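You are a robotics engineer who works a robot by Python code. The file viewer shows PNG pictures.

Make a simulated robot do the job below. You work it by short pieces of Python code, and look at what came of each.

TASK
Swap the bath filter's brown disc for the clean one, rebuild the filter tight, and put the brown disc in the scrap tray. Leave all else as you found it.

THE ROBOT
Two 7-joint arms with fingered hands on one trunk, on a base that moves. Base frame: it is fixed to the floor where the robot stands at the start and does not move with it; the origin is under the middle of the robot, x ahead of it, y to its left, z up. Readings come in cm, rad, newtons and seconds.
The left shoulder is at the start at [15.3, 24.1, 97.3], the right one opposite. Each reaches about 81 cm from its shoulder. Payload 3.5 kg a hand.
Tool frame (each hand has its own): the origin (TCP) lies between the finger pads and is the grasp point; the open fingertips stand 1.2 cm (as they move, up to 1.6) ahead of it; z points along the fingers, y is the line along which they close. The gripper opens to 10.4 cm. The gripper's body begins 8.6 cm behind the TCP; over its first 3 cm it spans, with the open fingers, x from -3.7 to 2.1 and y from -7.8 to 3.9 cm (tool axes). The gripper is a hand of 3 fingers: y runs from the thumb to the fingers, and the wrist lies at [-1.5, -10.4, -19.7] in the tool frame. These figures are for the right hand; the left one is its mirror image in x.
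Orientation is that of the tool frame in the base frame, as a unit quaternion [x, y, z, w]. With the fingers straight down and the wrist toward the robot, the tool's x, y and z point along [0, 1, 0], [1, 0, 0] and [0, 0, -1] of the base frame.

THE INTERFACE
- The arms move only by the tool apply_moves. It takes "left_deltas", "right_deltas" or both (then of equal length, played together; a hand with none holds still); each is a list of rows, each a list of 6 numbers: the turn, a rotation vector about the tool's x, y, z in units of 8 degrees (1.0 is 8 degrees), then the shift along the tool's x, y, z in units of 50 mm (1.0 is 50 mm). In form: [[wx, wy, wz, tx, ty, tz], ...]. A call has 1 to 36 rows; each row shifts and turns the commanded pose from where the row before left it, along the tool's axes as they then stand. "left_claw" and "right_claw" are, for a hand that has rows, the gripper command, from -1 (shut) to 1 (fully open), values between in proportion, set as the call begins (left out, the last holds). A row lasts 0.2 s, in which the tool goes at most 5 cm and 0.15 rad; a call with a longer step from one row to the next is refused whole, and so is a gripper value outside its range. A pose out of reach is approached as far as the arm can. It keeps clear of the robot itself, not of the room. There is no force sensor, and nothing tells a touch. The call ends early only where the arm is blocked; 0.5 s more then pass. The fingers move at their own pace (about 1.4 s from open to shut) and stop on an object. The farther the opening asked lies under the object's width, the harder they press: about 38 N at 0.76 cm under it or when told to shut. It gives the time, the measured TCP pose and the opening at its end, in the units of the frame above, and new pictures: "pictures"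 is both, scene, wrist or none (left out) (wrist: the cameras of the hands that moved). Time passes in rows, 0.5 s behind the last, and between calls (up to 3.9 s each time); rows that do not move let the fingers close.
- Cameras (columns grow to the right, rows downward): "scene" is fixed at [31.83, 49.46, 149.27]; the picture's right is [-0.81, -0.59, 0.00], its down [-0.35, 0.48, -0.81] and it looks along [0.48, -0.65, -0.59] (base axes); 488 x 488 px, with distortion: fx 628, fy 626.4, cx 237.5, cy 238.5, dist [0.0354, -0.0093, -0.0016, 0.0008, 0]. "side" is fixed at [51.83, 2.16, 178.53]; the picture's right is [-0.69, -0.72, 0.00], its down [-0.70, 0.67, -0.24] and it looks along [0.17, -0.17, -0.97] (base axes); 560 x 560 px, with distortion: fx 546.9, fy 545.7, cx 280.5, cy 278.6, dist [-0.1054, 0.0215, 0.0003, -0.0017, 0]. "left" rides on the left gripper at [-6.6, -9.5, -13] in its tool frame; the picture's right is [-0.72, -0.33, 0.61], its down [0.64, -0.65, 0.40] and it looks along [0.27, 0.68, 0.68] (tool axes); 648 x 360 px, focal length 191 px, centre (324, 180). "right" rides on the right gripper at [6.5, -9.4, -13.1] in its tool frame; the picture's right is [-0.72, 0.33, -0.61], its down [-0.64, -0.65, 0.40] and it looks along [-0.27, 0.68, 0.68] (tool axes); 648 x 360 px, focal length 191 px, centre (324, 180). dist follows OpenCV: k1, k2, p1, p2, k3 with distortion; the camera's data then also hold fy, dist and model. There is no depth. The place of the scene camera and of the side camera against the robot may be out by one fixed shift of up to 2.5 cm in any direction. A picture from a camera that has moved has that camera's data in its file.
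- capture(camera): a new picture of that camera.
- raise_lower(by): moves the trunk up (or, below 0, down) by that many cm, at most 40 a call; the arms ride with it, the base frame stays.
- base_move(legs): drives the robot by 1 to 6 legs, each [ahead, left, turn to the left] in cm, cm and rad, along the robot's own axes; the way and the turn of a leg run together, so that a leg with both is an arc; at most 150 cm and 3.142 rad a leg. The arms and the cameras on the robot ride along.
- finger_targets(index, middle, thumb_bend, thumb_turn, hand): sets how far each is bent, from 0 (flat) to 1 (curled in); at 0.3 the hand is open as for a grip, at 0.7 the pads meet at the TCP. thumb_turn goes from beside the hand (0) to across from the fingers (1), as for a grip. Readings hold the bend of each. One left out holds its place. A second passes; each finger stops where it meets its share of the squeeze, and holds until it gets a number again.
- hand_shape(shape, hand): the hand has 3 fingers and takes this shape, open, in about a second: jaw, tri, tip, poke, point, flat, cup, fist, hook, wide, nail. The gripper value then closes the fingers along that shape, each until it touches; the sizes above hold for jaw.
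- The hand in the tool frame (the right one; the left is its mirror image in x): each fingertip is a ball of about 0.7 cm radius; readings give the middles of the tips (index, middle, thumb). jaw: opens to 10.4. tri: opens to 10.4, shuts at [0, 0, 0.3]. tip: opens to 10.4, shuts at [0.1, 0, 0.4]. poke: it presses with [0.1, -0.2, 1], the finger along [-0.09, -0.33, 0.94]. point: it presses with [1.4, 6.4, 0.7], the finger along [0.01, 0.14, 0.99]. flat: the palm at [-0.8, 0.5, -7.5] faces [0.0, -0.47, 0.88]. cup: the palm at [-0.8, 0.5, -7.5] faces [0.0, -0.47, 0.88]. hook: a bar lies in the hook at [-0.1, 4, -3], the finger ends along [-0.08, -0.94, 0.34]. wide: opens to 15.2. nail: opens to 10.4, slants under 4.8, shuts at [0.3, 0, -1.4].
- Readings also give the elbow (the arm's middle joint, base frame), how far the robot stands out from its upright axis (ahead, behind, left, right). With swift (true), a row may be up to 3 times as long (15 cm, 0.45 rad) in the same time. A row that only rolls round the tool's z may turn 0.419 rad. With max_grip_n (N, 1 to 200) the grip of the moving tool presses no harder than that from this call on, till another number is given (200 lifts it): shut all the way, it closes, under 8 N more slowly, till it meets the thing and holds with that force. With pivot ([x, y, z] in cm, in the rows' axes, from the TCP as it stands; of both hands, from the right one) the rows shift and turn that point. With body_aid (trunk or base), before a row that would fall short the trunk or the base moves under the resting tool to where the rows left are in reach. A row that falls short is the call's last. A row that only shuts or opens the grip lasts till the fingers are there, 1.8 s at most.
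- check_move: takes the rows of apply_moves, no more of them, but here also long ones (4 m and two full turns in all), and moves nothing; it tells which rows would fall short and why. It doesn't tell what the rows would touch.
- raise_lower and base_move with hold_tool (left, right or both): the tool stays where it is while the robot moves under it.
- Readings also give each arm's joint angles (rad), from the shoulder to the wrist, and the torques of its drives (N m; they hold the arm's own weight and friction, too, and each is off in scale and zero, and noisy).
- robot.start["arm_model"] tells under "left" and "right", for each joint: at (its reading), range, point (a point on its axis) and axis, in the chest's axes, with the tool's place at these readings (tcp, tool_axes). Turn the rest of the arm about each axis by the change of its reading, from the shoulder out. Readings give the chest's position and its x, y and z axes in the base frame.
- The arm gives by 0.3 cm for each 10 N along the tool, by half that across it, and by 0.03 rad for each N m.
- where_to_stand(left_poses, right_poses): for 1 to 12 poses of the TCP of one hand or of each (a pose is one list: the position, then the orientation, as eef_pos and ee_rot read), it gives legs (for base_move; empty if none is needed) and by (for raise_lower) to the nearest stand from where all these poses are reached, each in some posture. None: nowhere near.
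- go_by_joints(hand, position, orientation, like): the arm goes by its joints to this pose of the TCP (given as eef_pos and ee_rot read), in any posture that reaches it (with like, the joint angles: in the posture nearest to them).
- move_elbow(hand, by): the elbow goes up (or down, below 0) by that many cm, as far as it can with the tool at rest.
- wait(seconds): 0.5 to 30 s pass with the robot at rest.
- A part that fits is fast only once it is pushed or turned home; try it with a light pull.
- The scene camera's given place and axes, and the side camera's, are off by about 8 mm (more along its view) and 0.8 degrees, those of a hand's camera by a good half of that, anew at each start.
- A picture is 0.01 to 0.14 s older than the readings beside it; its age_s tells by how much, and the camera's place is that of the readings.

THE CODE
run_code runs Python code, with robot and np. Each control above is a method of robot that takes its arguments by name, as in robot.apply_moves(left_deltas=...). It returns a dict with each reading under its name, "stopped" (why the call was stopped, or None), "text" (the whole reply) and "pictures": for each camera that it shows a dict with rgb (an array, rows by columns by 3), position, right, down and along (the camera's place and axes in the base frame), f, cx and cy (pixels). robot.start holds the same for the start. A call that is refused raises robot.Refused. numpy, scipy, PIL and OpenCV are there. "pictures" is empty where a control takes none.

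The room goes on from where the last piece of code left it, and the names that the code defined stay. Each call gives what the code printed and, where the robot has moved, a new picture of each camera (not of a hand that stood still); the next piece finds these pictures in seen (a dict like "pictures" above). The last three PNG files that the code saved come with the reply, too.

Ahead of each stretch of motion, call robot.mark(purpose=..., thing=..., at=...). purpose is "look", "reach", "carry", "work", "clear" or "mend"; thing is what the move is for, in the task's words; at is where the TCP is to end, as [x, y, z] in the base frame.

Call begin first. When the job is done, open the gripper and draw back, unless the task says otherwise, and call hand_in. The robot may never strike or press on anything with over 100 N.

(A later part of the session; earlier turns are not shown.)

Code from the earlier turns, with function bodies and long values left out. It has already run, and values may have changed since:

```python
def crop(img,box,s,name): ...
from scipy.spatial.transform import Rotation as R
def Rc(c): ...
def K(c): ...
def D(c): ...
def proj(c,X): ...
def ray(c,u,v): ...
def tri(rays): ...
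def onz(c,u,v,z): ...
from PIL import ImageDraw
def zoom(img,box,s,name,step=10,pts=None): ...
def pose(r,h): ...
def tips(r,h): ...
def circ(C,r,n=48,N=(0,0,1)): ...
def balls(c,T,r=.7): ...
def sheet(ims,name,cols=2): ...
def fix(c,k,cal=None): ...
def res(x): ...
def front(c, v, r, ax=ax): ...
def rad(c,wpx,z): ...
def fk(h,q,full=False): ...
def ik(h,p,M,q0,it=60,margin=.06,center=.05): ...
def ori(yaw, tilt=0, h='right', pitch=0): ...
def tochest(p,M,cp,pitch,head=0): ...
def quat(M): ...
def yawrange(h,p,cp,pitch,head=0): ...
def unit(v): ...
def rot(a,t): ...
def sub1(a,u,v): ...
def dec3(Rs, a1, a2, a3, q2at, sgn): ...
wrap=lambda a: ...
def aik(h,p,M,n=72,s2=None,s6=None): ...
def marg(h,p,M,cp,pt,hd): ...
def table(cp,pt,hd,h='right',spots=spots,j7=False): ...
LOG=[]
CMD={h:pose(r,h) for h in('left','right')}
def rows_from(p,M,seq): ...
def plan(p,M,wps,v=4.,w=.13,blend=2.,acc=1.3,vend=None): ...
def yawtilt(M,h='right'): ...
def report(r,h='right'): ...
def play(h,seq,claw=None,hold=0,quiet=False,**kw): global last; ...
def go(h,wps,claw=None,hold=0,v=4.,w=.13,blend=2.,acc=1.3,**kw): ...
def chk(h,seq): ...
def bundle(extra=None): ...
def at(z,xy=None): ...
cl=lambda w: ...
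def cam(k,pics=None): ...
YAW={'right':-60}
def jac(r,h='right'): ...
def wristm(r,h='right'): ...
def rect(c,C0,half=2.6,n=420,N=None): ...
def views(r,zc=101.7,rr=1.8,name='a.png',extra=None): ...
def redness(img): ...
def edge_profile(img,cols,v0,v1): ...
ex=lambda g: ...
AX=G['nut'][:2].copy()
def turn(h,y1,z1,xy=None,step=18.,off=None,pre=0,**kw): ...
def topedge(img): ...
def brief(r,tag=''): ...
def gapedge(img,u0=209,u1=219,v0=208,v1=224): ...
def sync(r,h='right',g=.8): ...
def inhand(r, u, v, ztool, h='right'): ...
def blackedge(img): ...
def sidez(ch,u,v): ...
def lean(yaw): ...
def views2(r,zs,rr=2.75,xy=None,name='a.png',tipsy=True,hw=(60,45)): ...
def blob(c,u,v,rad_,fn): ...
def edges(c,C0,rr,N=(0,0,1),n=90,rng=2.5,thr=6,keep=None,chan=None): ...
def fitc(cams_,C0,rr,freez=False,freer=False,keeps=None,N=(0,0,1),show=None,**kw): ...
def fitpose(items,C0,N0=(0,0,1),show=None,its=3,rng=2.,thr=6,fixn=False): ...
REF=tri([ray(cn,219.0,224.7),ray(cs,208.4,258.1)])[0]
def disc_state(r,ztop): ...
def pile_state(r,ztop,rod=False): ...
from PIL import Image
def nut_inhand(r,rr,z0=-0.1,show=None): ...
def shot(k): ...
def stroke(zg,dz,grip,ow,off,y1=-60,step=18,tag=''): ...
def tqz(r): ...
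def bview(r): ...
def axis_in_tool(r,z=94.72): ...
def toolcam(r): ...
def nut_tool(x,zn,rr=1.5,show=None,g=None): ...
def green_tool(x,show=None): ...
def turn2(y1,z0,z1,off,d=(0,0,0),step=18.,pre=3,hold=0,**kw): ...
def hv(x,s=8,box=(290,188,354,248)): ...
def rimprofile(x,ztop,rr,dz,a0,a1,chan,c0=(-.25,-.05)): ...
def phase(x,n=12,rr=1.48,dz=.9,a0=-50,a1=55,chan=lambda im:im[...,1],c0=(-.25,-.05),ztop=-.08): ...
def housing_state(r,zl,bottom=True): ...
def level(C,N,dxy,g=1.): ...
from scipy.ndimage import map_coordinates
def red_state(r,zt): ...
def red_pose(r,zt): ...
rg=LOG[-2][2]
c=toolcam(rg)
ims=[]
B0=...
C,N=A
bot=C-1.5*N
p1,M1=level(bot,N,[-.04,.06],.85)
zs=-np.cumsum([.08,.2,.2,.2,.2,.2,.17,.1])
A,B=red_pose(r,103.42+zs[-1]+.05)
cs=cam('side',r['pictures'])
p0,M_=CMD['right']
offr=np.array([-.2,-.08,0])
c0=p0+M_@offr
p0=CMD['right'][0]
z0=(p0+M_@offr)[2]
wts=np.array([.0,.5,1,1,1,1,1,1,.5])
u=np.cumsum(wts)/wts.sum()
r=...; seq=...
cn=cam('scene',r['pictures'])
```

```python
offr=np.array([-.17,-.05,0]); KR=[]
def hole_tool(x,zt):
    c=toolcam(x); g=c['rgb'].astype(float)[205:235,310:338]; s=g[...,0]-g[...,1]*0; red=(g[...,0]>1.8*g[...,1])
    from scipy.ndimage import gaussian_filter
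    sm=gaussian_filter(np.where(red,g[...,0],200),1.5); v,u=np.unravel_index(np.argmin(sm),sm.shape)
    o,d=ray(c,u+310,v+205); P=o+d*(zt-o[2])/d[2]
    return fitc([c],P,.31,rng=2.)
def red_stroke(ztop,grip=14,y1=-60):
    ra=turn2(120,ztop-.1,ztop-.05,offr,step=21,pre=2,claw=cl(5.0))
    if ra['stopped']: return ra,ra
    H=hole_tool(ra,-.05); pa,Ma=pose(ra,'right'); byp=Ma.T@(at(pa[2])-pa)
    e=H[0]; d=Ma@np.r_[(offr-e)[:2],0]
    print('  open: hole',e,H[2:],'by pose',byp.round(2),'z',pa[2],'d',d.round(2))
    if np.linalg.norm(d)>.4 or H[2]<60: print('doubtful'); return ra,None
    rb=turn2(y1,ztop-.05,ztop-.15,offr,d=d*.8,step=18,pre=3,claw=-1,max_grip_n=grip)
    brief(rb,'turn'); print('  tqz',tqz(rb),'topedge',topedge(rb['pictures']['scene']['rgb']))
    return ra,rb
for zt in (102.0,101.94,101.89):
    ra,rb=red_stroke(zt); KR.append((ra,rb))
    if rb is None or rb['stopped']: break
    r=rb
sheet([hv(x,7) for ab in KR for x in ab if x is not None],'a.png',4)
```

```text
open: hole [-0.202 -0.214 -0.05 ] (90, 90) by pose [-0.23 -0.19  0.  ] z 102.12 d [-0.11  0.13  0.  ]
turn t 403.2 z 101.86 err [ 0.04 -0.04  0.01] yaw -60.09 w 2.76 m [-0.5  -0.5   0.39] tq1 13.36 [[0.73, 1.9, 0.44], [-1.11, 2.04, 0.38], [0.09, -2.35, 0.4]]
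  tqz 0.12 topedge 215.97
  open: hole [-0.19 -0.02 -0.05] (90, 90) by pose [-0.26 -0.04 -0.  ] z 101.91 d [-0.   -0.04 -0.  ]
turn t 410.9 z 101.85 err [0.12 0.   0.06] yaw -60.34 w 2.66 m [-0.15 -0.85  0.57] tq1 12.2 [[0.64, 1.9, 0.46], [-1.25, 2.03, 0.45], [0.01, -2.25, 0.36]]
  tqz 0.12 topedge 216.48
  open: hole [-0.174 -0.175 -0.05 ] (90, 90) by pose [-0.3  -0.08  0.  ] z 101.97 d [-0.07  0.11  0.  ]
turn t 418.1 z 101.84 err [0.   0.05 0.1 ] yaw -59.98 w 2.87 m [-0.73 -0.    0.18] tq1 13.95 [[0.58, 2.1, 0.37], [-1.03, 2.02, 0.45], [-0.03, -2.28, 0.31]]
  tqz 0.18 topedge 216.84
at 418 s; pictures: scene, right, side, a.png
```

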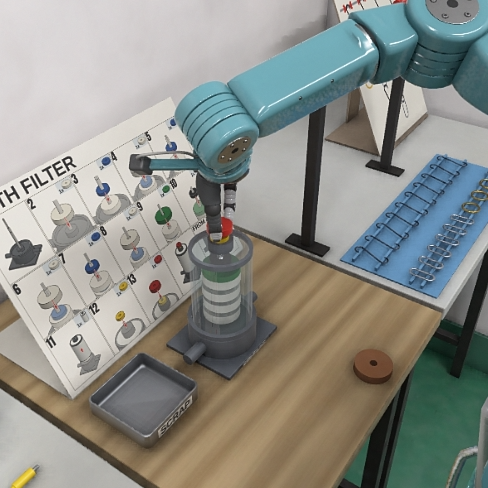

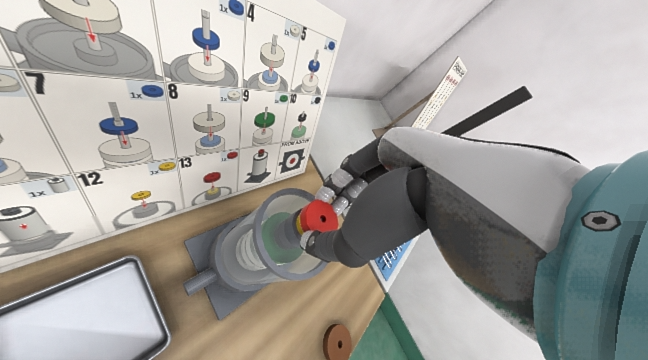

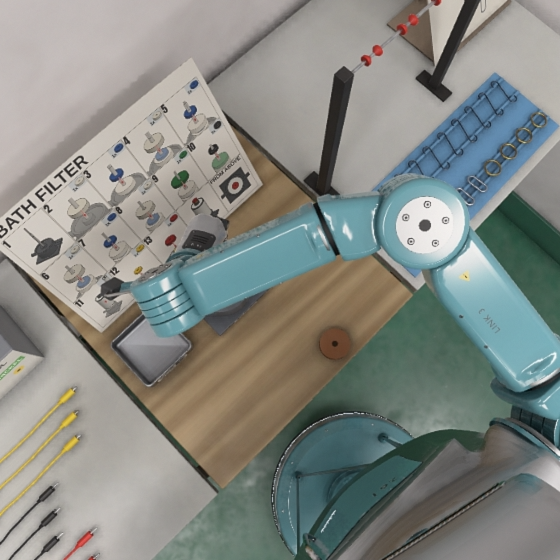

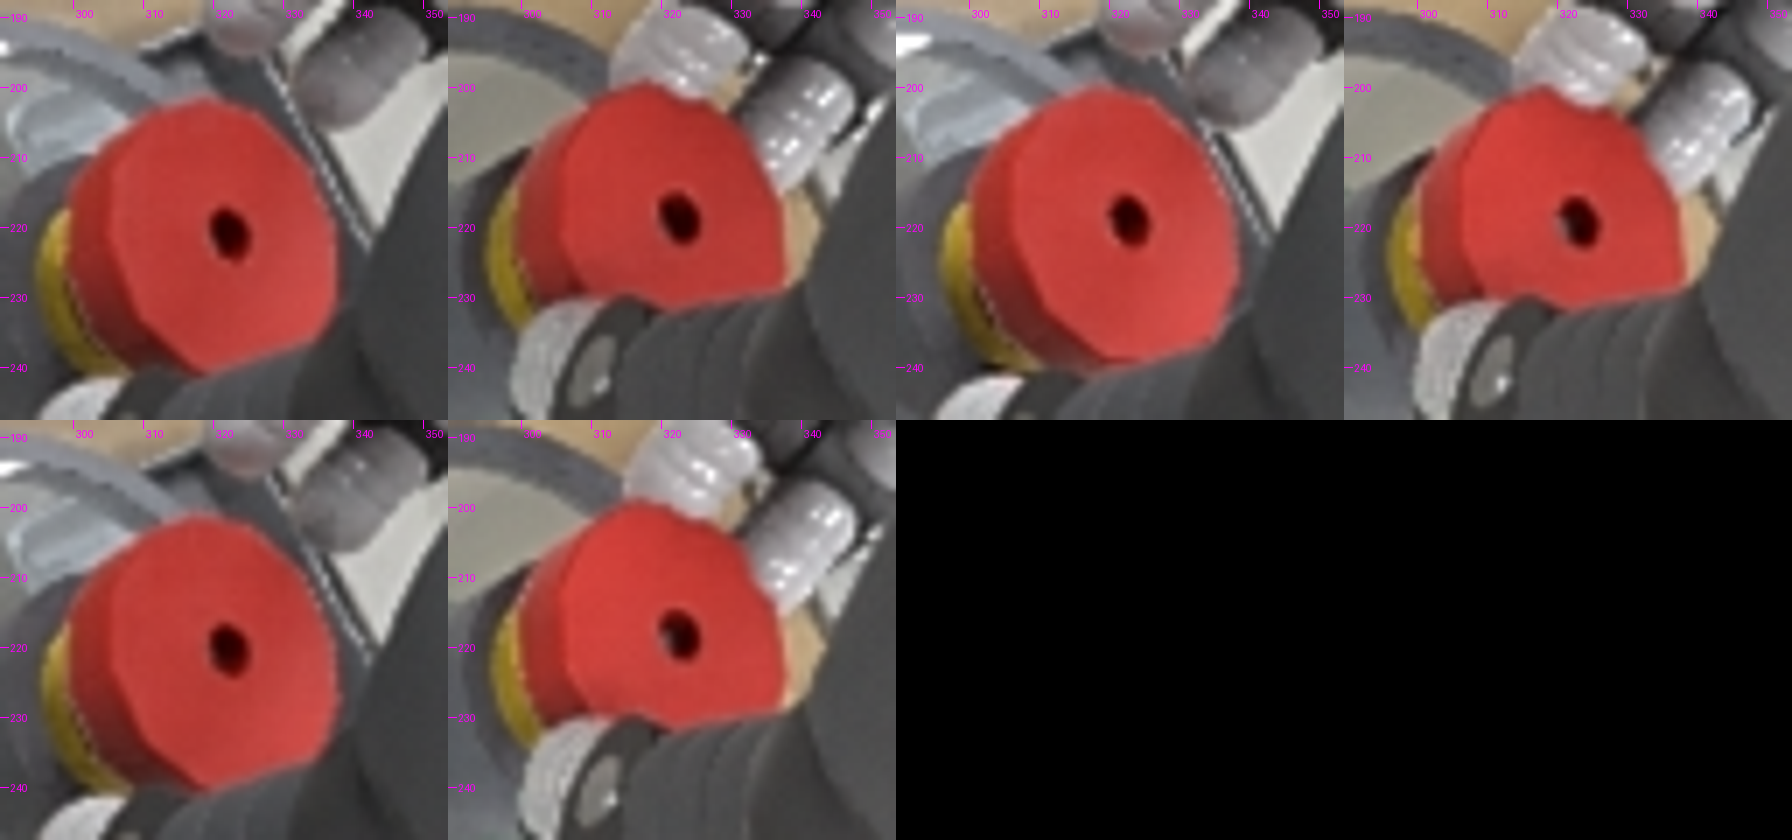

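```python
print(r['right_joint angles'],r['right_elbow'])
p0,M_=CMD['right']; CMD['right']=(p0+[0,0,.07],M_)
for zt in (101.84,101.78,101.73):
    ra,rb=red_stroke(zt); KR.append((ra,rb))
    if rb is None or rb['stopped']: break
    r=rb
    if tqz(rb)>.3 or rb['right_fingertips'][2][0]<-.3: break
print(r['right_joint angles'],r['right_elbow'])
sheet([hv(x,7) for ab in KR[3:] for x in ab if x is not None],'a.png',4)
```

```text
[2.11, 0.112, -1.932, 1.408, 1.499, -1.742, 2.243] [56.88, -20.91, 126.8]
  open: hole [-0.142 -0.05  -0.05 ] (90, 90) by pose [-0.1 -0.1 -0. ] z 101.86 d [0.02 0.01 0.  ]
turn t 426.4 z 101.66 err [ 0.16 -0.04 -0.03] yaw -60.09 w 2.92 m [-0.84 -0.    0.07] tq1 13.92 [[0.58, 2.11, 0.37], [-1.28, 2.05, 0.27], [-0.02, -2.3, 0.32]]
  tqz 0.06 topedge 216.92
  open: hole [-0.094 -0.159 -0.05 ] (90, 90) by pose [-0.16 -0.11 -0.  ] z 101.79 d [0.01 0.13 0.  ]
turn t 433.6 z 101.71 err [ 0.03 -0.03  0.08] yaw -60.34 w 2.95 m [-1.08 -0.59  0.44] tq1 13.68 [[0.57, 1.98, 0.29], [-1.09, 2.03, 0.26], [0.1, -2.17, 0.35]]
  tqz 0.13 topedge 217.37
  open: hole [-0.103 -0.147 -0.05 ] (90, 90) by pose [-0.25 -0.    0.  ] z 101.87 d [0.01 0.12 0.  ]
turn t 441.8 z 101.68 err [-0.02  0.01  0.1 ] yaw -60.23 w 2.68 m [-0.82 -0.84  0.62] tq1 12.24 [[0.6, 1.98, 0.36], [-1.04, 2.05, 0.4], [0.14, -2.22, 0.33]]
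  tqz 0.18 topedge 217.75
[2.084, 0.119, -1.899, 1.41, 1.464, -1.772, 2.248] [57.38, -20.83, 126.09]
at 442 s; pictures: scene, side, a.png
```

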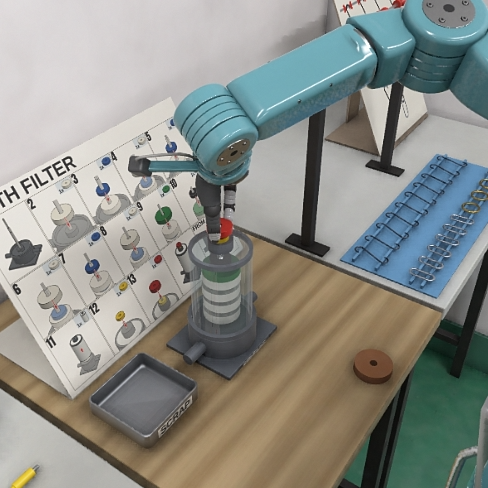

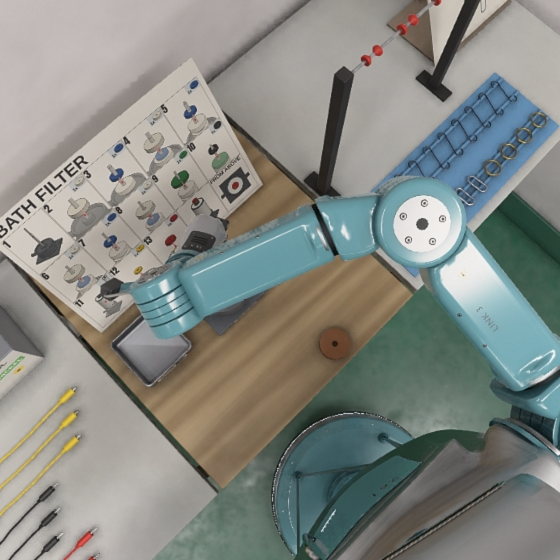

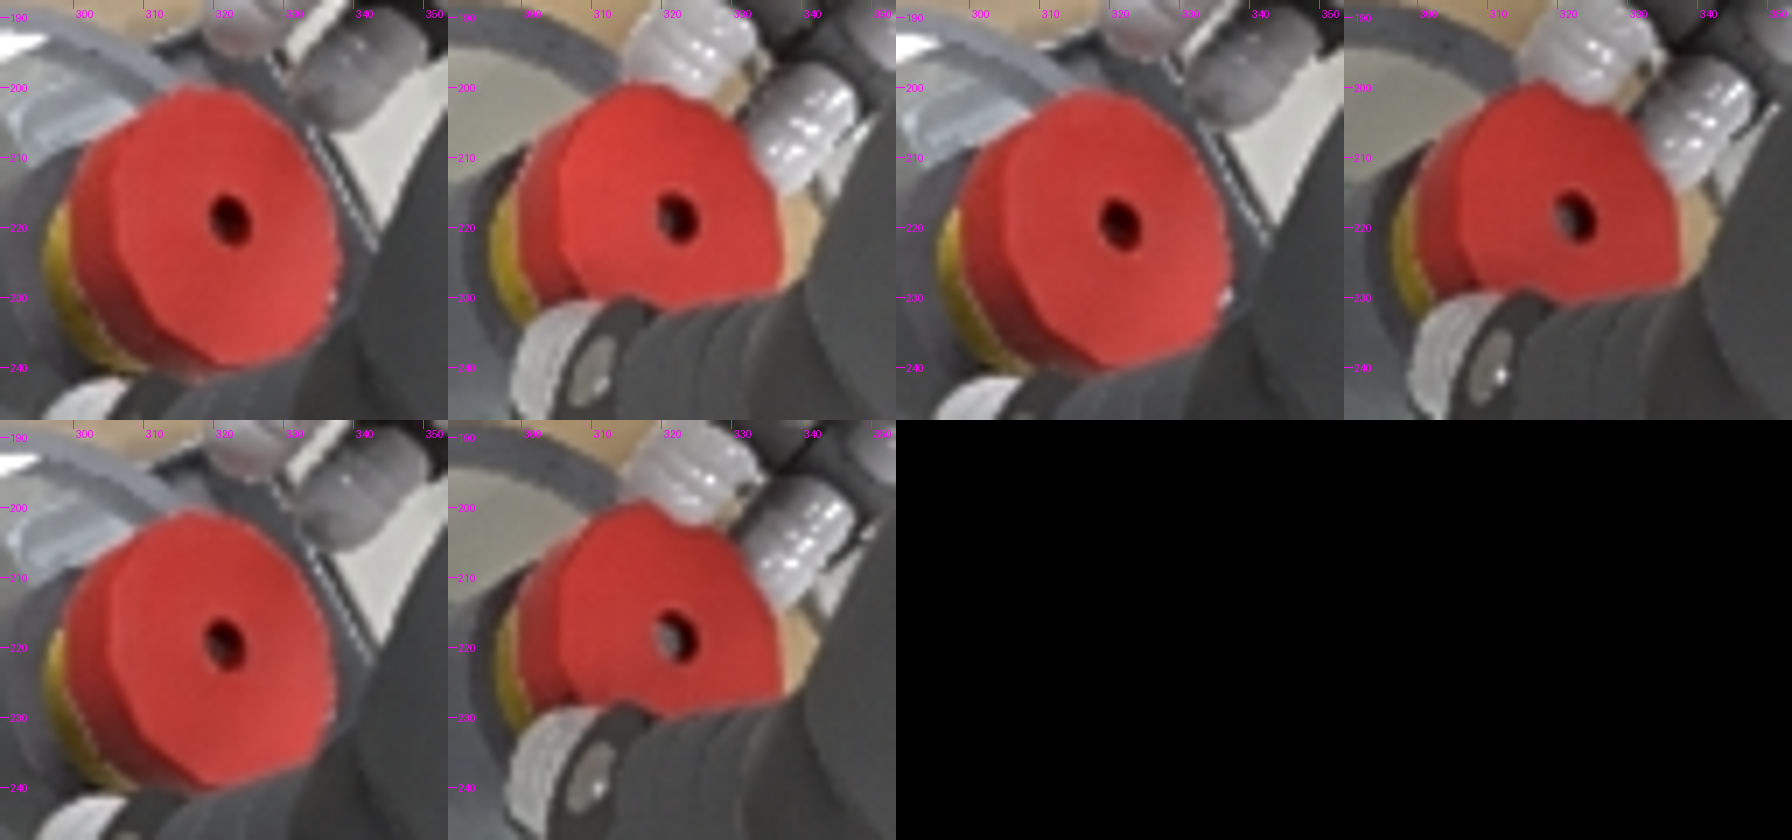

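```python
def rphase(x,n=12): return phase(x,n=n,rr=1.74,dz=.9,a0=-55,a1=60,chan=lambda im:im[...,1]-.5*im[...,0],c0=(-.15,-.08),ztop=-.03)
for n in (8,10,12,14): print(n,[rphase(a,n)['amp'] for a,b in KR])
for a,b in KR: print(rphase(a),rphase(b))
```

```text
8 [0.032, 0.025, 0.027, 0.032, 0.033, 0.031]
10 [0.019, 0.018, 0.015, 0.025, 0.024, 0.019]
12 [0.024, 0.006, 0.013, 0.007, 0.01, 0.011]
14 [0.009, 0.003, 0.006, 0.011, 0.013, 0.013]
{'amp': 0.024, 'tool': 20.7, 'cw': 20.7, 'yaw': 120.02, 'cen': array([-0.18, -0.14]), 'n': 77} {'amp': 0.038, 'tool': 23.9, 'cw': 24.0, 'yaw': -60.09, 'cen': array([-0.1 ,  0.04]), 'n': 77}
{'amp': 0.006, 'tool': 20.0, 'cw': 19.8, 'yaw': 120.13, 'cen': array([-0.17,  0.06]), 'n': 77} {'amp': 0.022, 'tool': 23.1, 'cw': 23.5, 'yaw': -60.34, 'cen': array([-0.18,  0.06]), 'n': 77}
{'amp': 0.013, 'tool': 20.4, 'cw': 20.5, 'yaw': 119.91, 'cen': array([-0.17, -0.1 ]), 'n': 77} {'amp': 0.019, 'tool': 29.0, 'cw': 29.0, 'yaw': -59.98, 'cen': array([-0.12,  0.1 ]), 'n': 77}
{'amp': 0.007, 'tool': 17.3, 'cw': 17.2, 'yaw': 120.13, 'cen': array([-0.13, -0.01]), 'n': 77} {'amp': 0.004, 'tool': 0.8, 'cw': 0.9, 'yaw': -60.09, 'cen': array([-0.1 ,  0.06]), 'n': 77}
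{'amp': 0.01, 'tool': 22.8, 'cw': 22.7, 'yaw': 120.02, 'cen': array([-0.09, -0.09]), 'n': 77} {'amp': 0.02, 'tool': 24.1, 'cw': 24.5, 'yaw': -60.34, 'cen': array([-0.13,  0.1 ]), 'n': 77}
{'amp': 0.011, 'tool': 19.2, 'cw': 19.3, 'yaw': 119.91, 'cen': array([-0.1 , -0.07]), 'n': 77} {'amp': 0.013, 'tool': 24.3, 'cw': 24.6, 'yaw': -60.23, 'cen': array([-0.1 ,  0.09]), 'n': 77}
at 442 s; pictures: none, as the robot has not moved
```

```python
a=KR[-1][0]
A_,o,cen=rimprofile(a,-.03,1.74,.9,-60,70,lambda im:im[...,1]-.5*im[...,0],(-.15,-.08)); print(np.round(np.degrees(A_[::2])),np.round(o[::2],2))
A2,o2,cen2=rimprofile(a,-.03,1.74,0,60,215,lambda im:im[...,1]-.5*im[...,0],(-.15,-.08)); print(np.round(np.degrees(A2[::2])),np.round(o2[::2],2))
c=toolcam(a); 
def topview(x,zt=-.03,hw=2.6,n=520):
    c=toolcam(x); g=np.linspace(-hw,hw,n); X,Y=np.meshgrid(g,g); uv=proj(c,np.c_[X.ravel(),Y.ravel(),np.full(X.size,zt)])
    return Image.fromarray(np.dstack([np.clip(map_coordinates(c['rgb'][...,k].astype(float),[uv[:,1],uv[:,0]],order=3),0,255).reshape(n,n) for k in range(3)]).astype(np.uint8))
sheet([topview(x) for x in (KR[0][0],KR[-1][0],KR[-1][1])],'a.png',3)
```

```text
[-60. -57. -54. -51. -48. -45. -42. -39. -36. -33. -30. -27. -24. -21.
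 -18. -15. -12.  -9.  -6.  -3.   0.   3.   6.   9.  12.  15.  18.  21.
  24.  27.  30.  33.  36.  39.  42.  45.  48.  51.  54.  57.  60.  63.
  66.  69.] [1.75 1.78 1.78 1.81 1.81 1.83 1.8  1.79 1.78 1.76 1.74 1.74 1.75 1.76
 1.76 1.76 1.74 1.72 1.7  1.73 1.82 1.76 1.72 1.69 1.68 1.67 1.66 1.64
 1.63 1.63 1.64 1.64 1.67 1.69 1.71 1.75 1.78 1.81 1.83 1.85 1.88 1.91
 1.93 1.93]
[ 60.  63.  66.  69.  72.  75.  78.  81.  84.  87.  90.  93.  96.  99.
 102. 105. 108. 111. 114. 117. 120. 123. 126. 129. 132. 135. 138. 141.
 144. 147. 150. 153. 156. 159. 162. 165. 168. 171. 174. 177. 180. 183.
 186. 189. 192. 195. 198. 201. 204. 207. 210. 213.] [1.64 1.64 1.68 1.7  1.7  1.72 1.69 1.67 1.68 1.68 1.67 1.67 1.68 1.68
 1.69 1.71 1.74 1.72 1.82 1.72 1.77 1.69 1.74 1.7  1.69 1.74 1.73 1.73
 1.73 1.75 1.73 1.72 1.73 1.7  1.7  1.72 1.72 1.74 1.72 1.7  1.71 1.74
 1.74 1.73 1.74 1.74 1.73 1.7  1.68 1.65 1.63 1.63]
at 442 s; pictures: a.png
```

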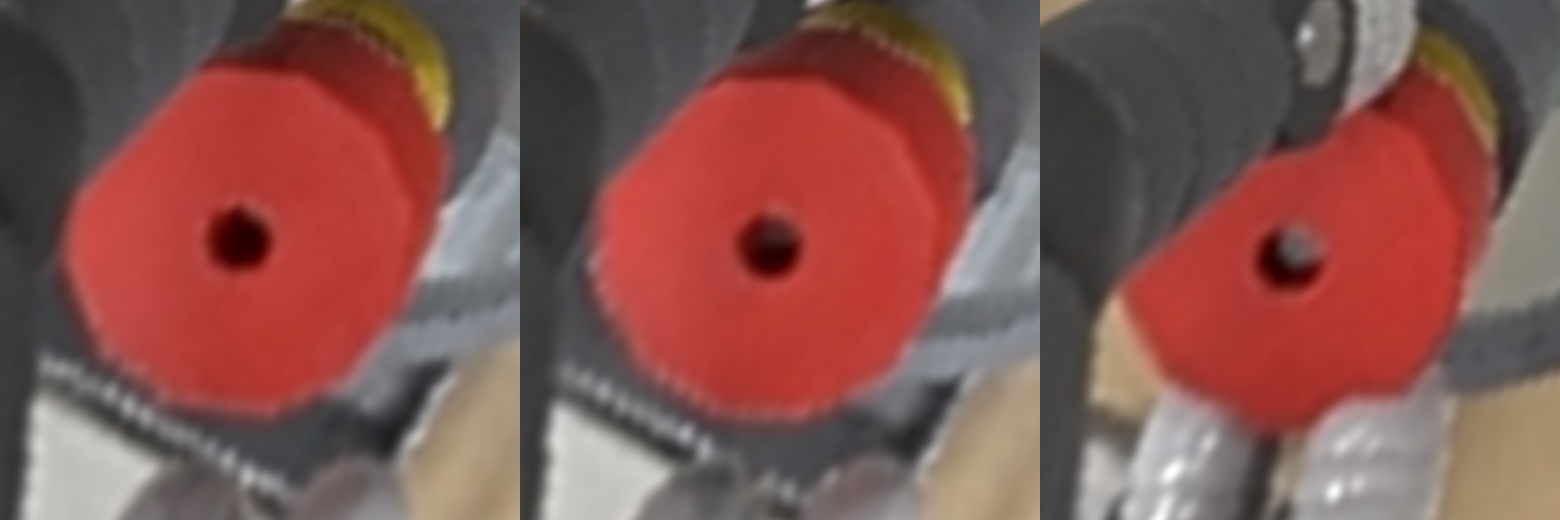

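```python
def rphase(x,n=12): return phase(x,n=n,rr=1.73,dz=0,a0=-58,a1=48,chan=lambda im:-im[...,0],c0=(-.15,-.1),ztop=-.03)
for a,b in KR: print(rphase(a),rphase(b))
```

```text
{'amp': 0.032, 'tool': 16.1, 'cw': 16.1, 'yaw': 120.02, 'cen': array([-0.17, -0.17]), 'n': 62} {'amp': 0.029, 'tool': 20.2, 'cw': 20.3, 'yaw': -60.09, 'cen': array([-0.16, -0.06]), 'n': 71}
{'amp': 0.03, 'tool': 15.0, 'cw': 14.9, 'yaw': 120.13, 'cen': array([-0.16,  0.01]), 'n': 66} {'amp': 0.018, 'tool': 20.7, 'cw': 21.0, 'yaw': -60.34, 'cen': array([-0.23, -0.07]), 'n': 71}
{'amp': 0.045, 'tool': 15.4, 'cw': 15.5, 'yaw': 119.91, 'cen': array([-0.15, -0.13]), 'n': 67} {'amp': 0.01, 'tool': 13.9, 'cw': 13.9, 'yaw': -59.98, 'cen': array([-0.14, -0.01]), 'n': 71}
{'amp': 0.044, 'tool': 14.7, 'cw': 14.5, 'yaw': 120.13, 'cen': array([-0.12, -0.02]), 'n': 67} {'amp': 0.017, 'tool': 17.8, 'cw': 17.9, 'yaw': -60.09, 'cen': array([-0.12, -0.06]), 'n': 71}
{'amp': 0.039, 'tool': 16.0, 'cw': 16.0, 'yaw': 120.02, 'cen': array([-0.09, -0.12]), 'n': 66} {'amp': 0.018, 'tool': 21.3, 'cw': 21.7, 'yaw': -60.34, 'cen': array([-0.17, -0.03]), 'n': 71}
{'amp': 0.047, 'tool': 18.4, 'cw': 18.5, 'yaw': 119.91, 'cen': array([-0.11, -0.11]), 'n': 67} {'amp': 0.027, 'tool': 20.9, 'cw': 21.1, 'yaw': -60.23, 'cen': array([-0.13, -0.05]), 'n': 71}
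at 442 s; pictures: none, as the robot has not moved
```

```python
def red_open(ztop,y=120,dz=0):
    ra=turn2(y,ztop-.1,ztop-.05,offr,d=(0,0,dz),step=21,pre=2,claw=cl(5.0))
    P=rphase(ra); pa,Ma=pose(ra,'right'); byp=Ma.T@(at(pa[2])-pa); e=np.r_[P['cen']*.7+byp[:2]*.3,0]; d=Ma@(offr-e)
    print('open',P,'by pose',byp.round(2),'z',pa[2],'d',d.round(2)); return ra,d,P
ra,d,P=red_open(101.68,dz=.08); seqs=[ra]
r=turn2(45,101.63,101.59,offr,d=d*.7,step=17,pre=3,claw=-1,max_grip_n=11); seqs.append(r)
brief(r); P1=rphase(r); print('tqz',tqz(r),P1)
def slipped(Pa,Pb,r): 
    dd=(Pb['tool']-Pa['tool']-2+15)%30-15; return abs(dd)>7 or r['right_fingertips'][2][0]<-.2 or tqz(r)>.27
if not slipped(P,P1,r):
    r=turn2(-60,101.59,101.54,offr,step=17,pre=0); seqs.append(r)
    brief(r); P2=rphase(r); print('tqz',tqz(r),P2,'topedge',topedge(r['pictures']['scene']['rgb']))
sheet([topview(x) for x in seqs],'a.png',3)
```

```text
open {'amp': 0.05, 'tool': 15.1, 'cw': 15.1, 'yaw': 120.02, 'cen': array([-0.25,  0.03]), 'n': 66} by pose [-0.4   0.01  0.  ] z 101.74 d [-0.07 -0.13 -0.  ]
 t 447.9 z 101.63 err [ 0.02 -0.    0.04] yaw 44.72 w 2.69 m [-0.35 -0.23  0.25] tq1 13.44 [[0.74, 1.97, 0.41], [-1.18, 1.99, 0.43], [-0.06, -2.29, 0.35]]
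tqz 0.13 {'amp': 0.056, 'tool': 17.2, 'cw': 2.5, 'yaw': 44.72, 'cen': array([-0.07, -0.03]), 'n': 68}
 t 449.9 z 101.75 err [ 0.   -0.01  0.21] yaw -60.2 w 2.6 m [-0.61 -0.64  0.51] tq1 13.18 [[0.74, 1.97, 0.41], [-1.18, 1.99, 0.43], [-0.12, -2.27, 0.27]]
tqz 0.17 {'amp': 0.013, 'tool': 18.5, 'cw': 18.7, 'yaw': -60.2, 'cen': array([-0.17, -0.12]), 'n': 71} topedge 217.83
at 450 s; pictures: scene, side, a.png
```

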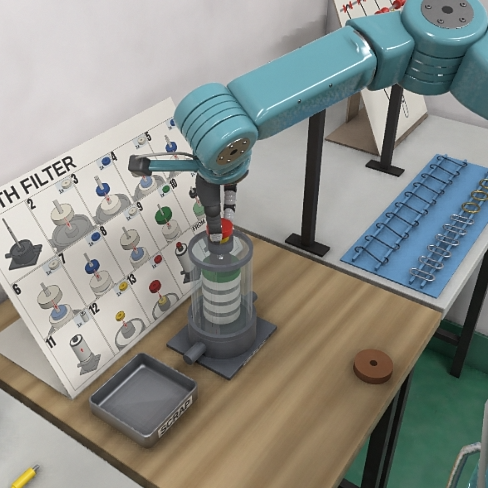

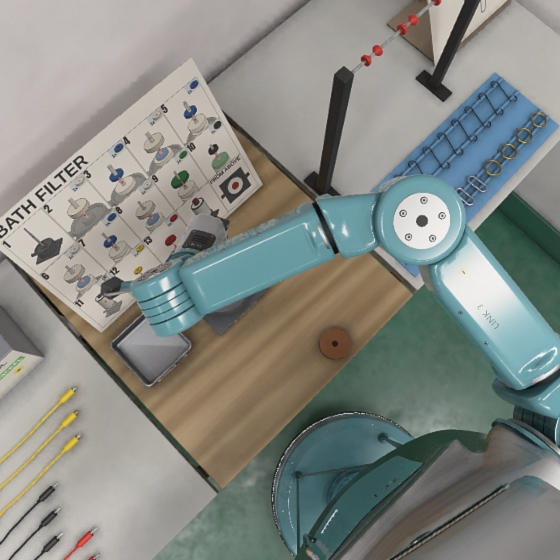

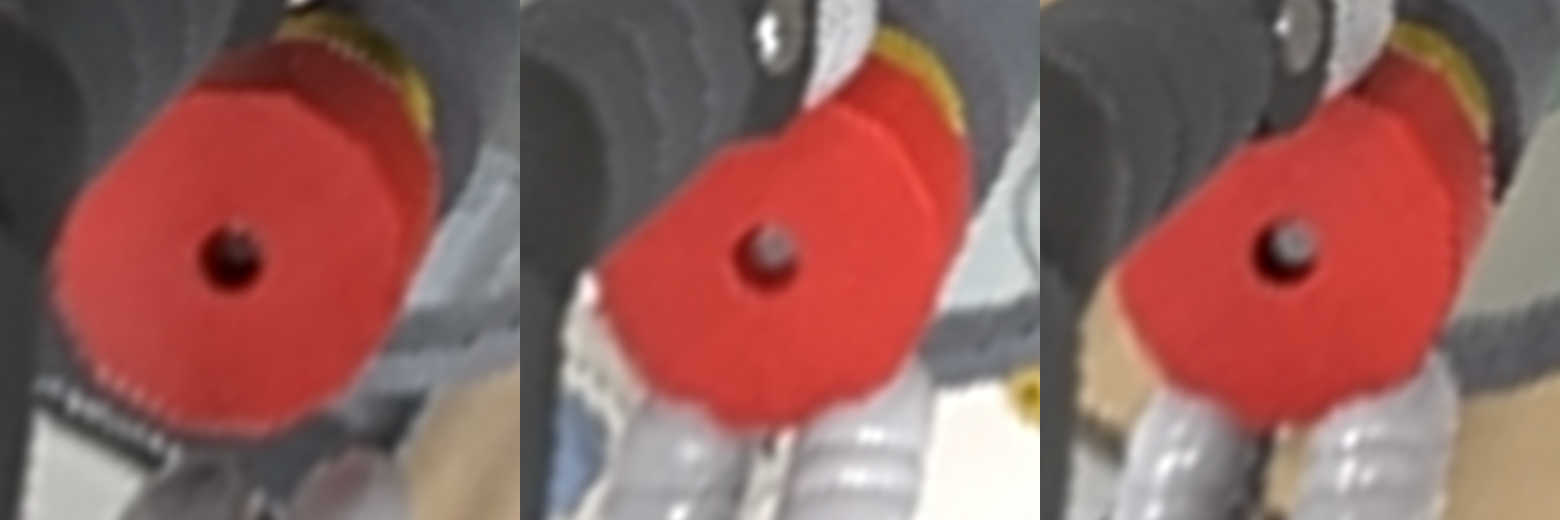

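```python
ra,d,P=red_open(101.63,dz=.05); seqs=[ra]
r=turn2(75,101.58,101.56,offr,d=d*.7,step=16,pre=3,claw=-1,max_grip_n=11); seqs.append(r)
brief(r); P1=rphase(r); print('tqz',tqz(r),P1)
for y1 in (30,-15,-60):
    if slipped(P,P1,r): print('slipped'); break
    z0=CMD['right'][0][2]
    r=turn2(y1,z0,z0-.015,offr,step=16,pre=0); seqs.append(r)
    brief(r); P1=rphase(r); print('tqz',tqz(r),P1,'topedge',topedge(r['pictures']['scene']['rgb']))
sheet([topview(x) for x in seqs],'a.png',3)
```

```text
open {'amp': 0.045, 'tool': 17.4, 'cw': 17.3, 'yaw': 120.16, 'cen': array([-0.19, -0.02]), 'n': 67} by pose [-0.14 -0.06  0.  ] z 101.68 d [ 0.   -0.02 -0.  ]
 t 456.4 z 101.65 err [ 0.08 -0.02  0.09] yaw 74.83 w 2.7 m [-0.31 -0.16  0.09] tq1 13.71 [[0.72, 1.87, 0.43], [-1.12, 1.98, 0.35], [0.02, -2.37, 0.27]]
tqz 0.01 {'amp': 0.028, 'tool': 12.7, 'cw': 27.9, 'yaw': 74.83, 'cen': array([-0.12, -0.09]), 'n': 71}
 t 458.2 z 101.63 err [-0.   -0.    0.08] yaw 30.0 w 2.72 m [-0.15 -0.17  0.23] tq1 13.02 [[0.69, 1.92, 0.48], [-1.13, 2.04, 0.42], [0.02, -2.37, 0.27]]
tqz 0.14 {'amp': 0.035, 'tool': 19.4, 'cw': 19.4, 'yaw': 30.0, 'cen': array([-0.12, -0.16]), 'n': 60} topedge 218.13
 t 459.5 z 101.6 err [ 0.13 -0.05  0.07] yaw -14.79 w 2.79 m [-0.22 -0.69  0.47] tq1 12.39 [[0.74, 2.07, 0.44], [-1.19, 2.0, 0.38], [0.0, -2.31, 0.29]]
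tqz 0.1 {'amp': 0.017, 'tool': 23.6, 'cw': 8.4, 'yaw': -14.79, 'cen': array([ 0.1 , -0.33]), 'n': 71} topedge 218.34
 t 460.8 z 101.56 err [0.1  0.08 0.05] yaw -59.87 w 2.8 m [-0.51 -1.26  0.81] tq1 12.68 [[0.69, 1.79, 0.42], [-1.04, 2.03, 0.3], [-0.03, -2.38, 0.31]]
tqz 0.14 {'amp': 0.005, 'tool': 21.6, 'cw': 21.5, 'yaw': -59.87, 'cen': array([-0.18, -0.1 ]), 'n': 71} topedge 218.16
at 461 s; pictures: scene, side, a.png
```

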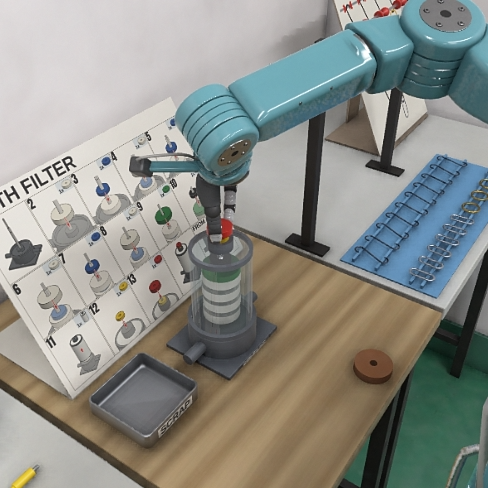

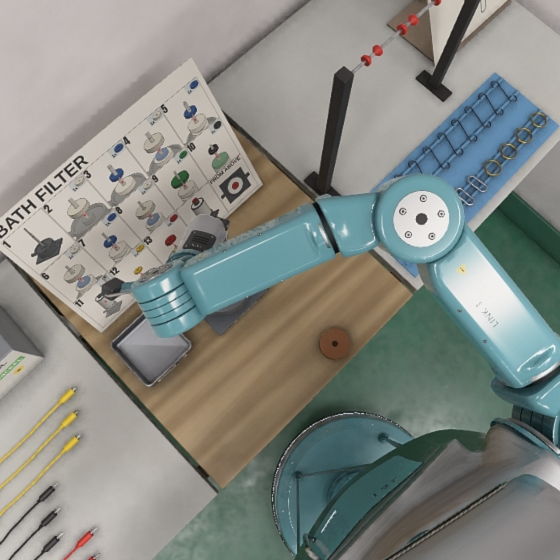

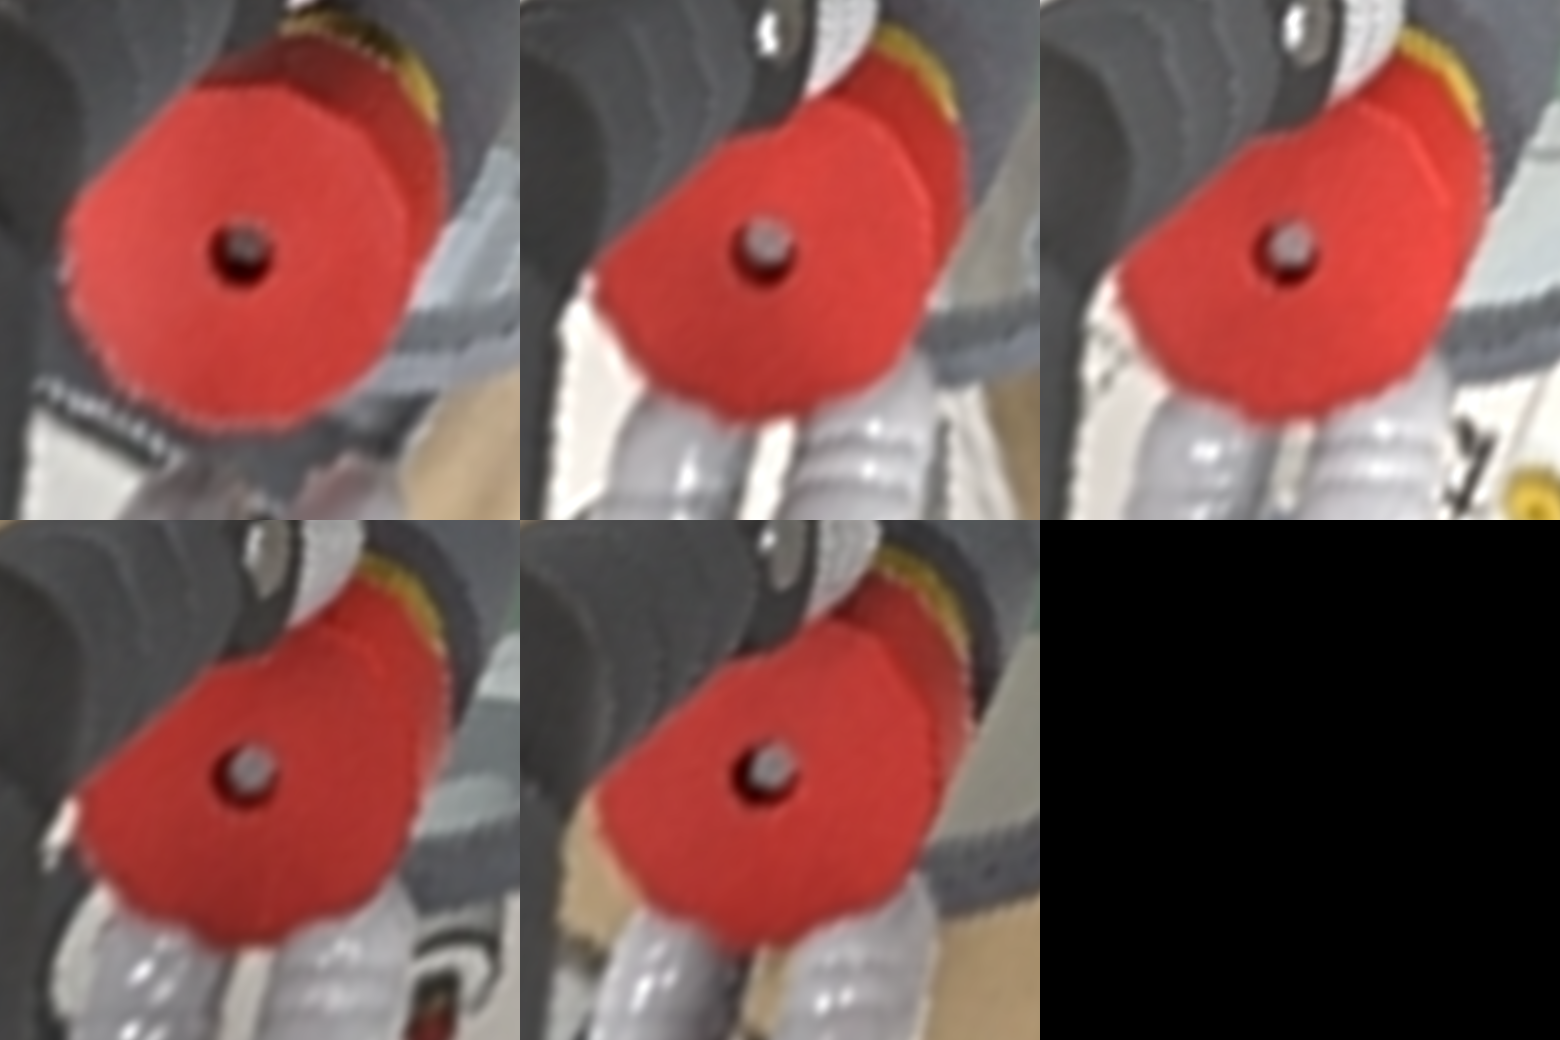

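```python
ra,d,P=red_open(101.59,dz=.03); seqs=[ra]
r=turn2(75,101.54,101.53,offr,d=d*.7,step=16,pre=3,claw=-1,max_grip_n=11); seqs.append(r)
brief(r); P1=rphase(r); print('tqz',tqz(r),P1)
for y1 in (30,-15,-60):
    if slipped(P,P1,r): print('slipped'); break
    z0=CMD['right'][0][2]
    r=turn2(y1,z0,z0-.01,offr,step=16,pre=0); seqs.append(r)
    brief(r); P1=rphase(r); print('tqz',tqz(r),P1,'topedge',topedge(r['pictures']['scene']['rgb']))
sheet([topview(x) for x in seqs],'a.png',3)
```

```text
open {'amp': 0.052, 'tool': 13.5, 'cw': 13.5, 'yaw': 120.02, 'cen': array([-0.17, -0.02]), 'n': 69} by pose [-0.26 -0.07 -0.  ] z 101.57 d [-0.02 -0.03 -0.  ]
 t 467.8 z 101.57 err [-0.06 -0.05  0.04] yaw 75.07 w 2.7 m [-0.81 -0.59  0.7 ] tq1 15.5 [[0.68, 1.87, 0.44], [-1.06, 2.11, 0.43], [-0.18, -2.22, 0.26]]
tqz 0.38 {'amp': 0.086, 'tool': 14.2, 'cw': 29.1, 'yaw': 75.07, 'cen': array([-0.23,  0.02]), 'n': 66}
slipped
at 468 s; pictures: scene, right, side, a.png
```

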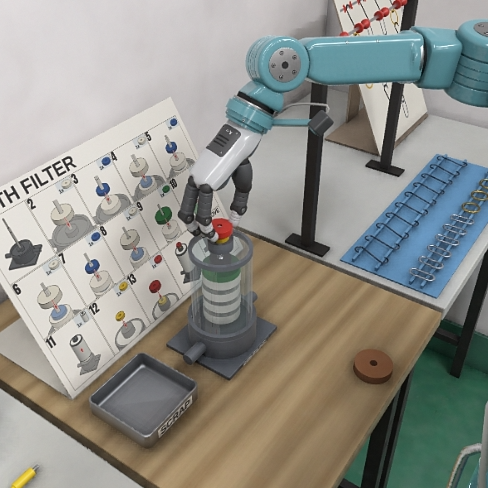

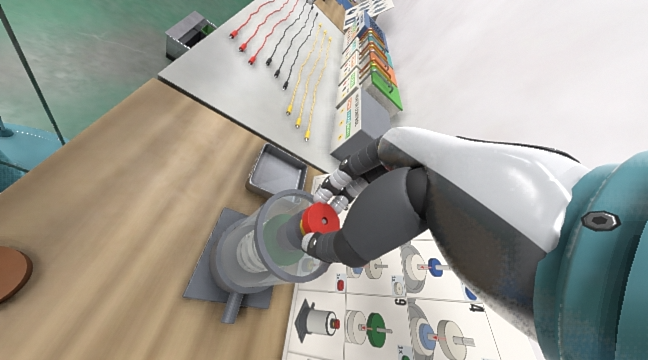

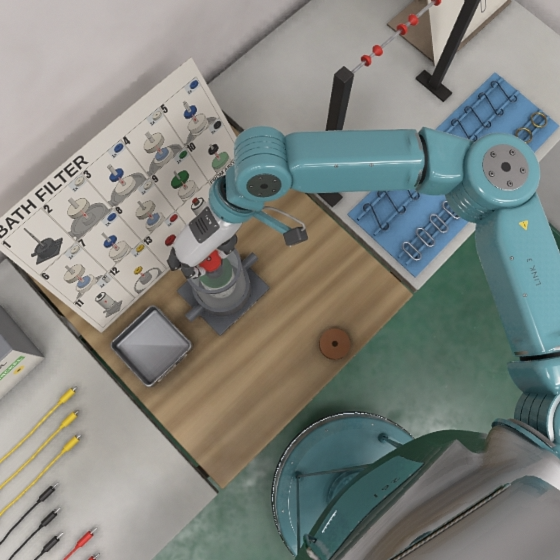

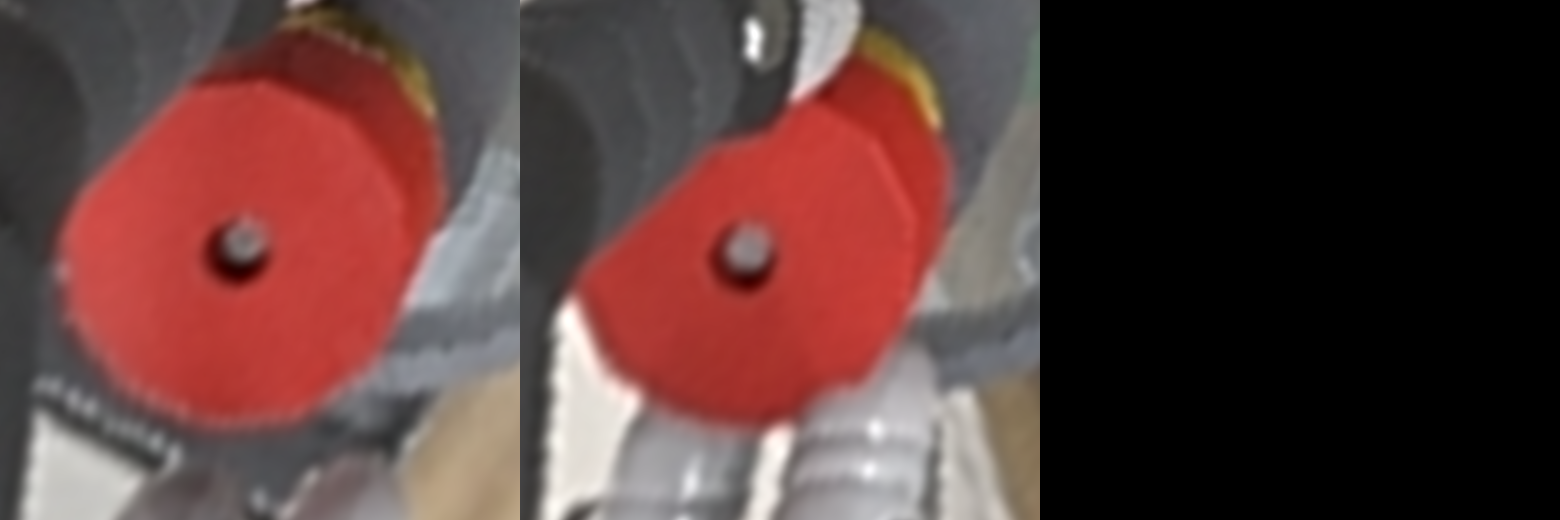

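```python
robot.mark(purpose='work',thing='tighten the red nut',at=[76.2,-4.5,101.55])
offt=np.array([-.08,-.05,0])
r=turn2(65,101.53,101.53,offt,step=5,pre=3,claw=-1,max_grip_n=200); seqs.append(r)
brief(r); P2=rphase(r); print('tqz',tqz(r),P2,r['right_bend'])
sheet([topview(x) for x in seqs],'a.png',3)
```

```text
t 469.4 z 101.59 err [-0.11 -0.04  0.06] yaw 65.18 w 2.04 m [-1.02 -0.79  0.8 ] tq1 14.8 [[0.98, 1.61, 0.42], [-1.11, 1.95, 0.48], [-0.31, -2.22, 0.37]]
tqz 0.38 {'amp': 0.146, 'tool': 9.4, 'cw': 4.2, 'yaw': 65.18, 'cen': array([-0.11,  0.14]), 'n': 61} [0.63, 0.6, 0.59, 1.0]
at 469 s; pictures: scene, right, side, a.png
```

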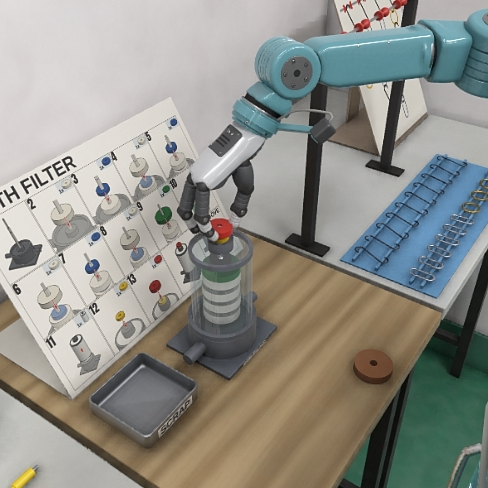

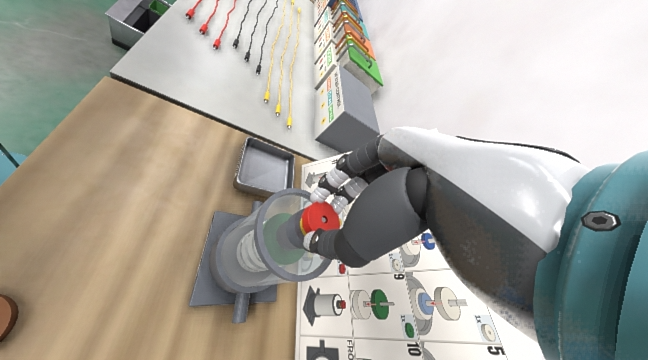

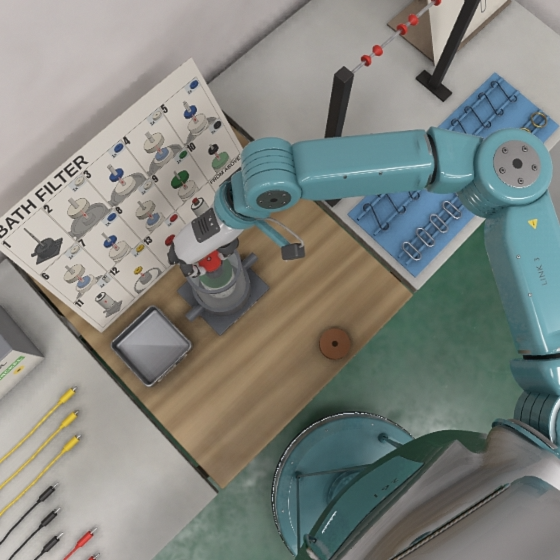

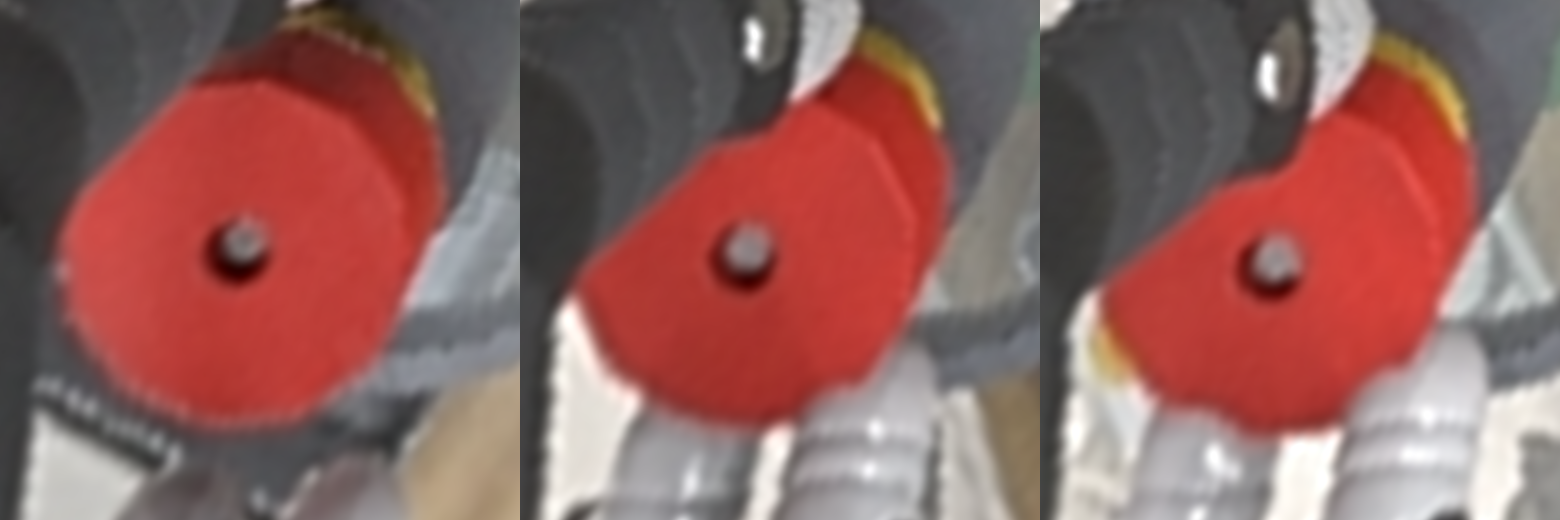

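```python
r=turn2(57,101.53,101.53,offt,step=4,pre=0); seqs.append(r)
brief(r); P3=rphase(r); print('tqz',tqz(r),P3,r['right_bend'])
def polar(x,cen,zt=-.03,a0=-75,a1=200):
    c=toolcam(x); rs=np.linspace(1.45,2.0,56); angs=np.arange(a0,a1,.5); Aa,Rr=np.meshgrid(np.radians(angs),rs)
    uv=proj(c,np.c_[(cen[0]+Rr*np.cos(Aa)).ravel(),(cen[1]+Rr*np.sin(Aa)).ravel(),np.full(Aa.size,zt)])
    im=Image.fromarray(np.dstack([np.clip(map_coordinates(c['rgb'][...,k].astype(float),[uv[:,1],uv[:,0]],order=3),0,255).reshape(Aa.shape) for k in range(3)]).astype(np.uint8)).resize((len(angs)*3,56*3),Image.BICUBIC)
    dr=ImageDraw.Draw(im)
    for j,a in enumerate(angs):
        if a%10==0: dr.line([j*3,0,j*3,6],fill=(255,255,255)); dr.text((j*3+2,6),str(int(a)),fill=(255,255,255))
    return im
sheet([topview(x) for x in seqs[1:]],'a.png',3)
sheet([polar(x,cen) for x,cen in zip(seqs,[(-.2,-.05),(-.36,-.05),(-.3,.05),(-.35,.05)])],'b.png',1)
```

```text
t 470.2 z 101.5 err [-0.07  0.12 -0.03] yaw 57.37 w 2.07 m [-0.52 -0.35  0.64] tq1 14.46 [[0.63, 1.8, 0.38], [-1.33, 1.93, 0.44], [0.04, -2.24, 0.32]]
tqz 0.45 {'amp': 0.042, 'tool': 11.8, 'cw': 14.5, 'yaw': 57.37, 'cen': array([-0.15,  0.01]), 'n': 68} [0.62, 0.61, 0.59, 1.0]
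at 470 s; pictures: scene, right, side, a.png, b.png
```

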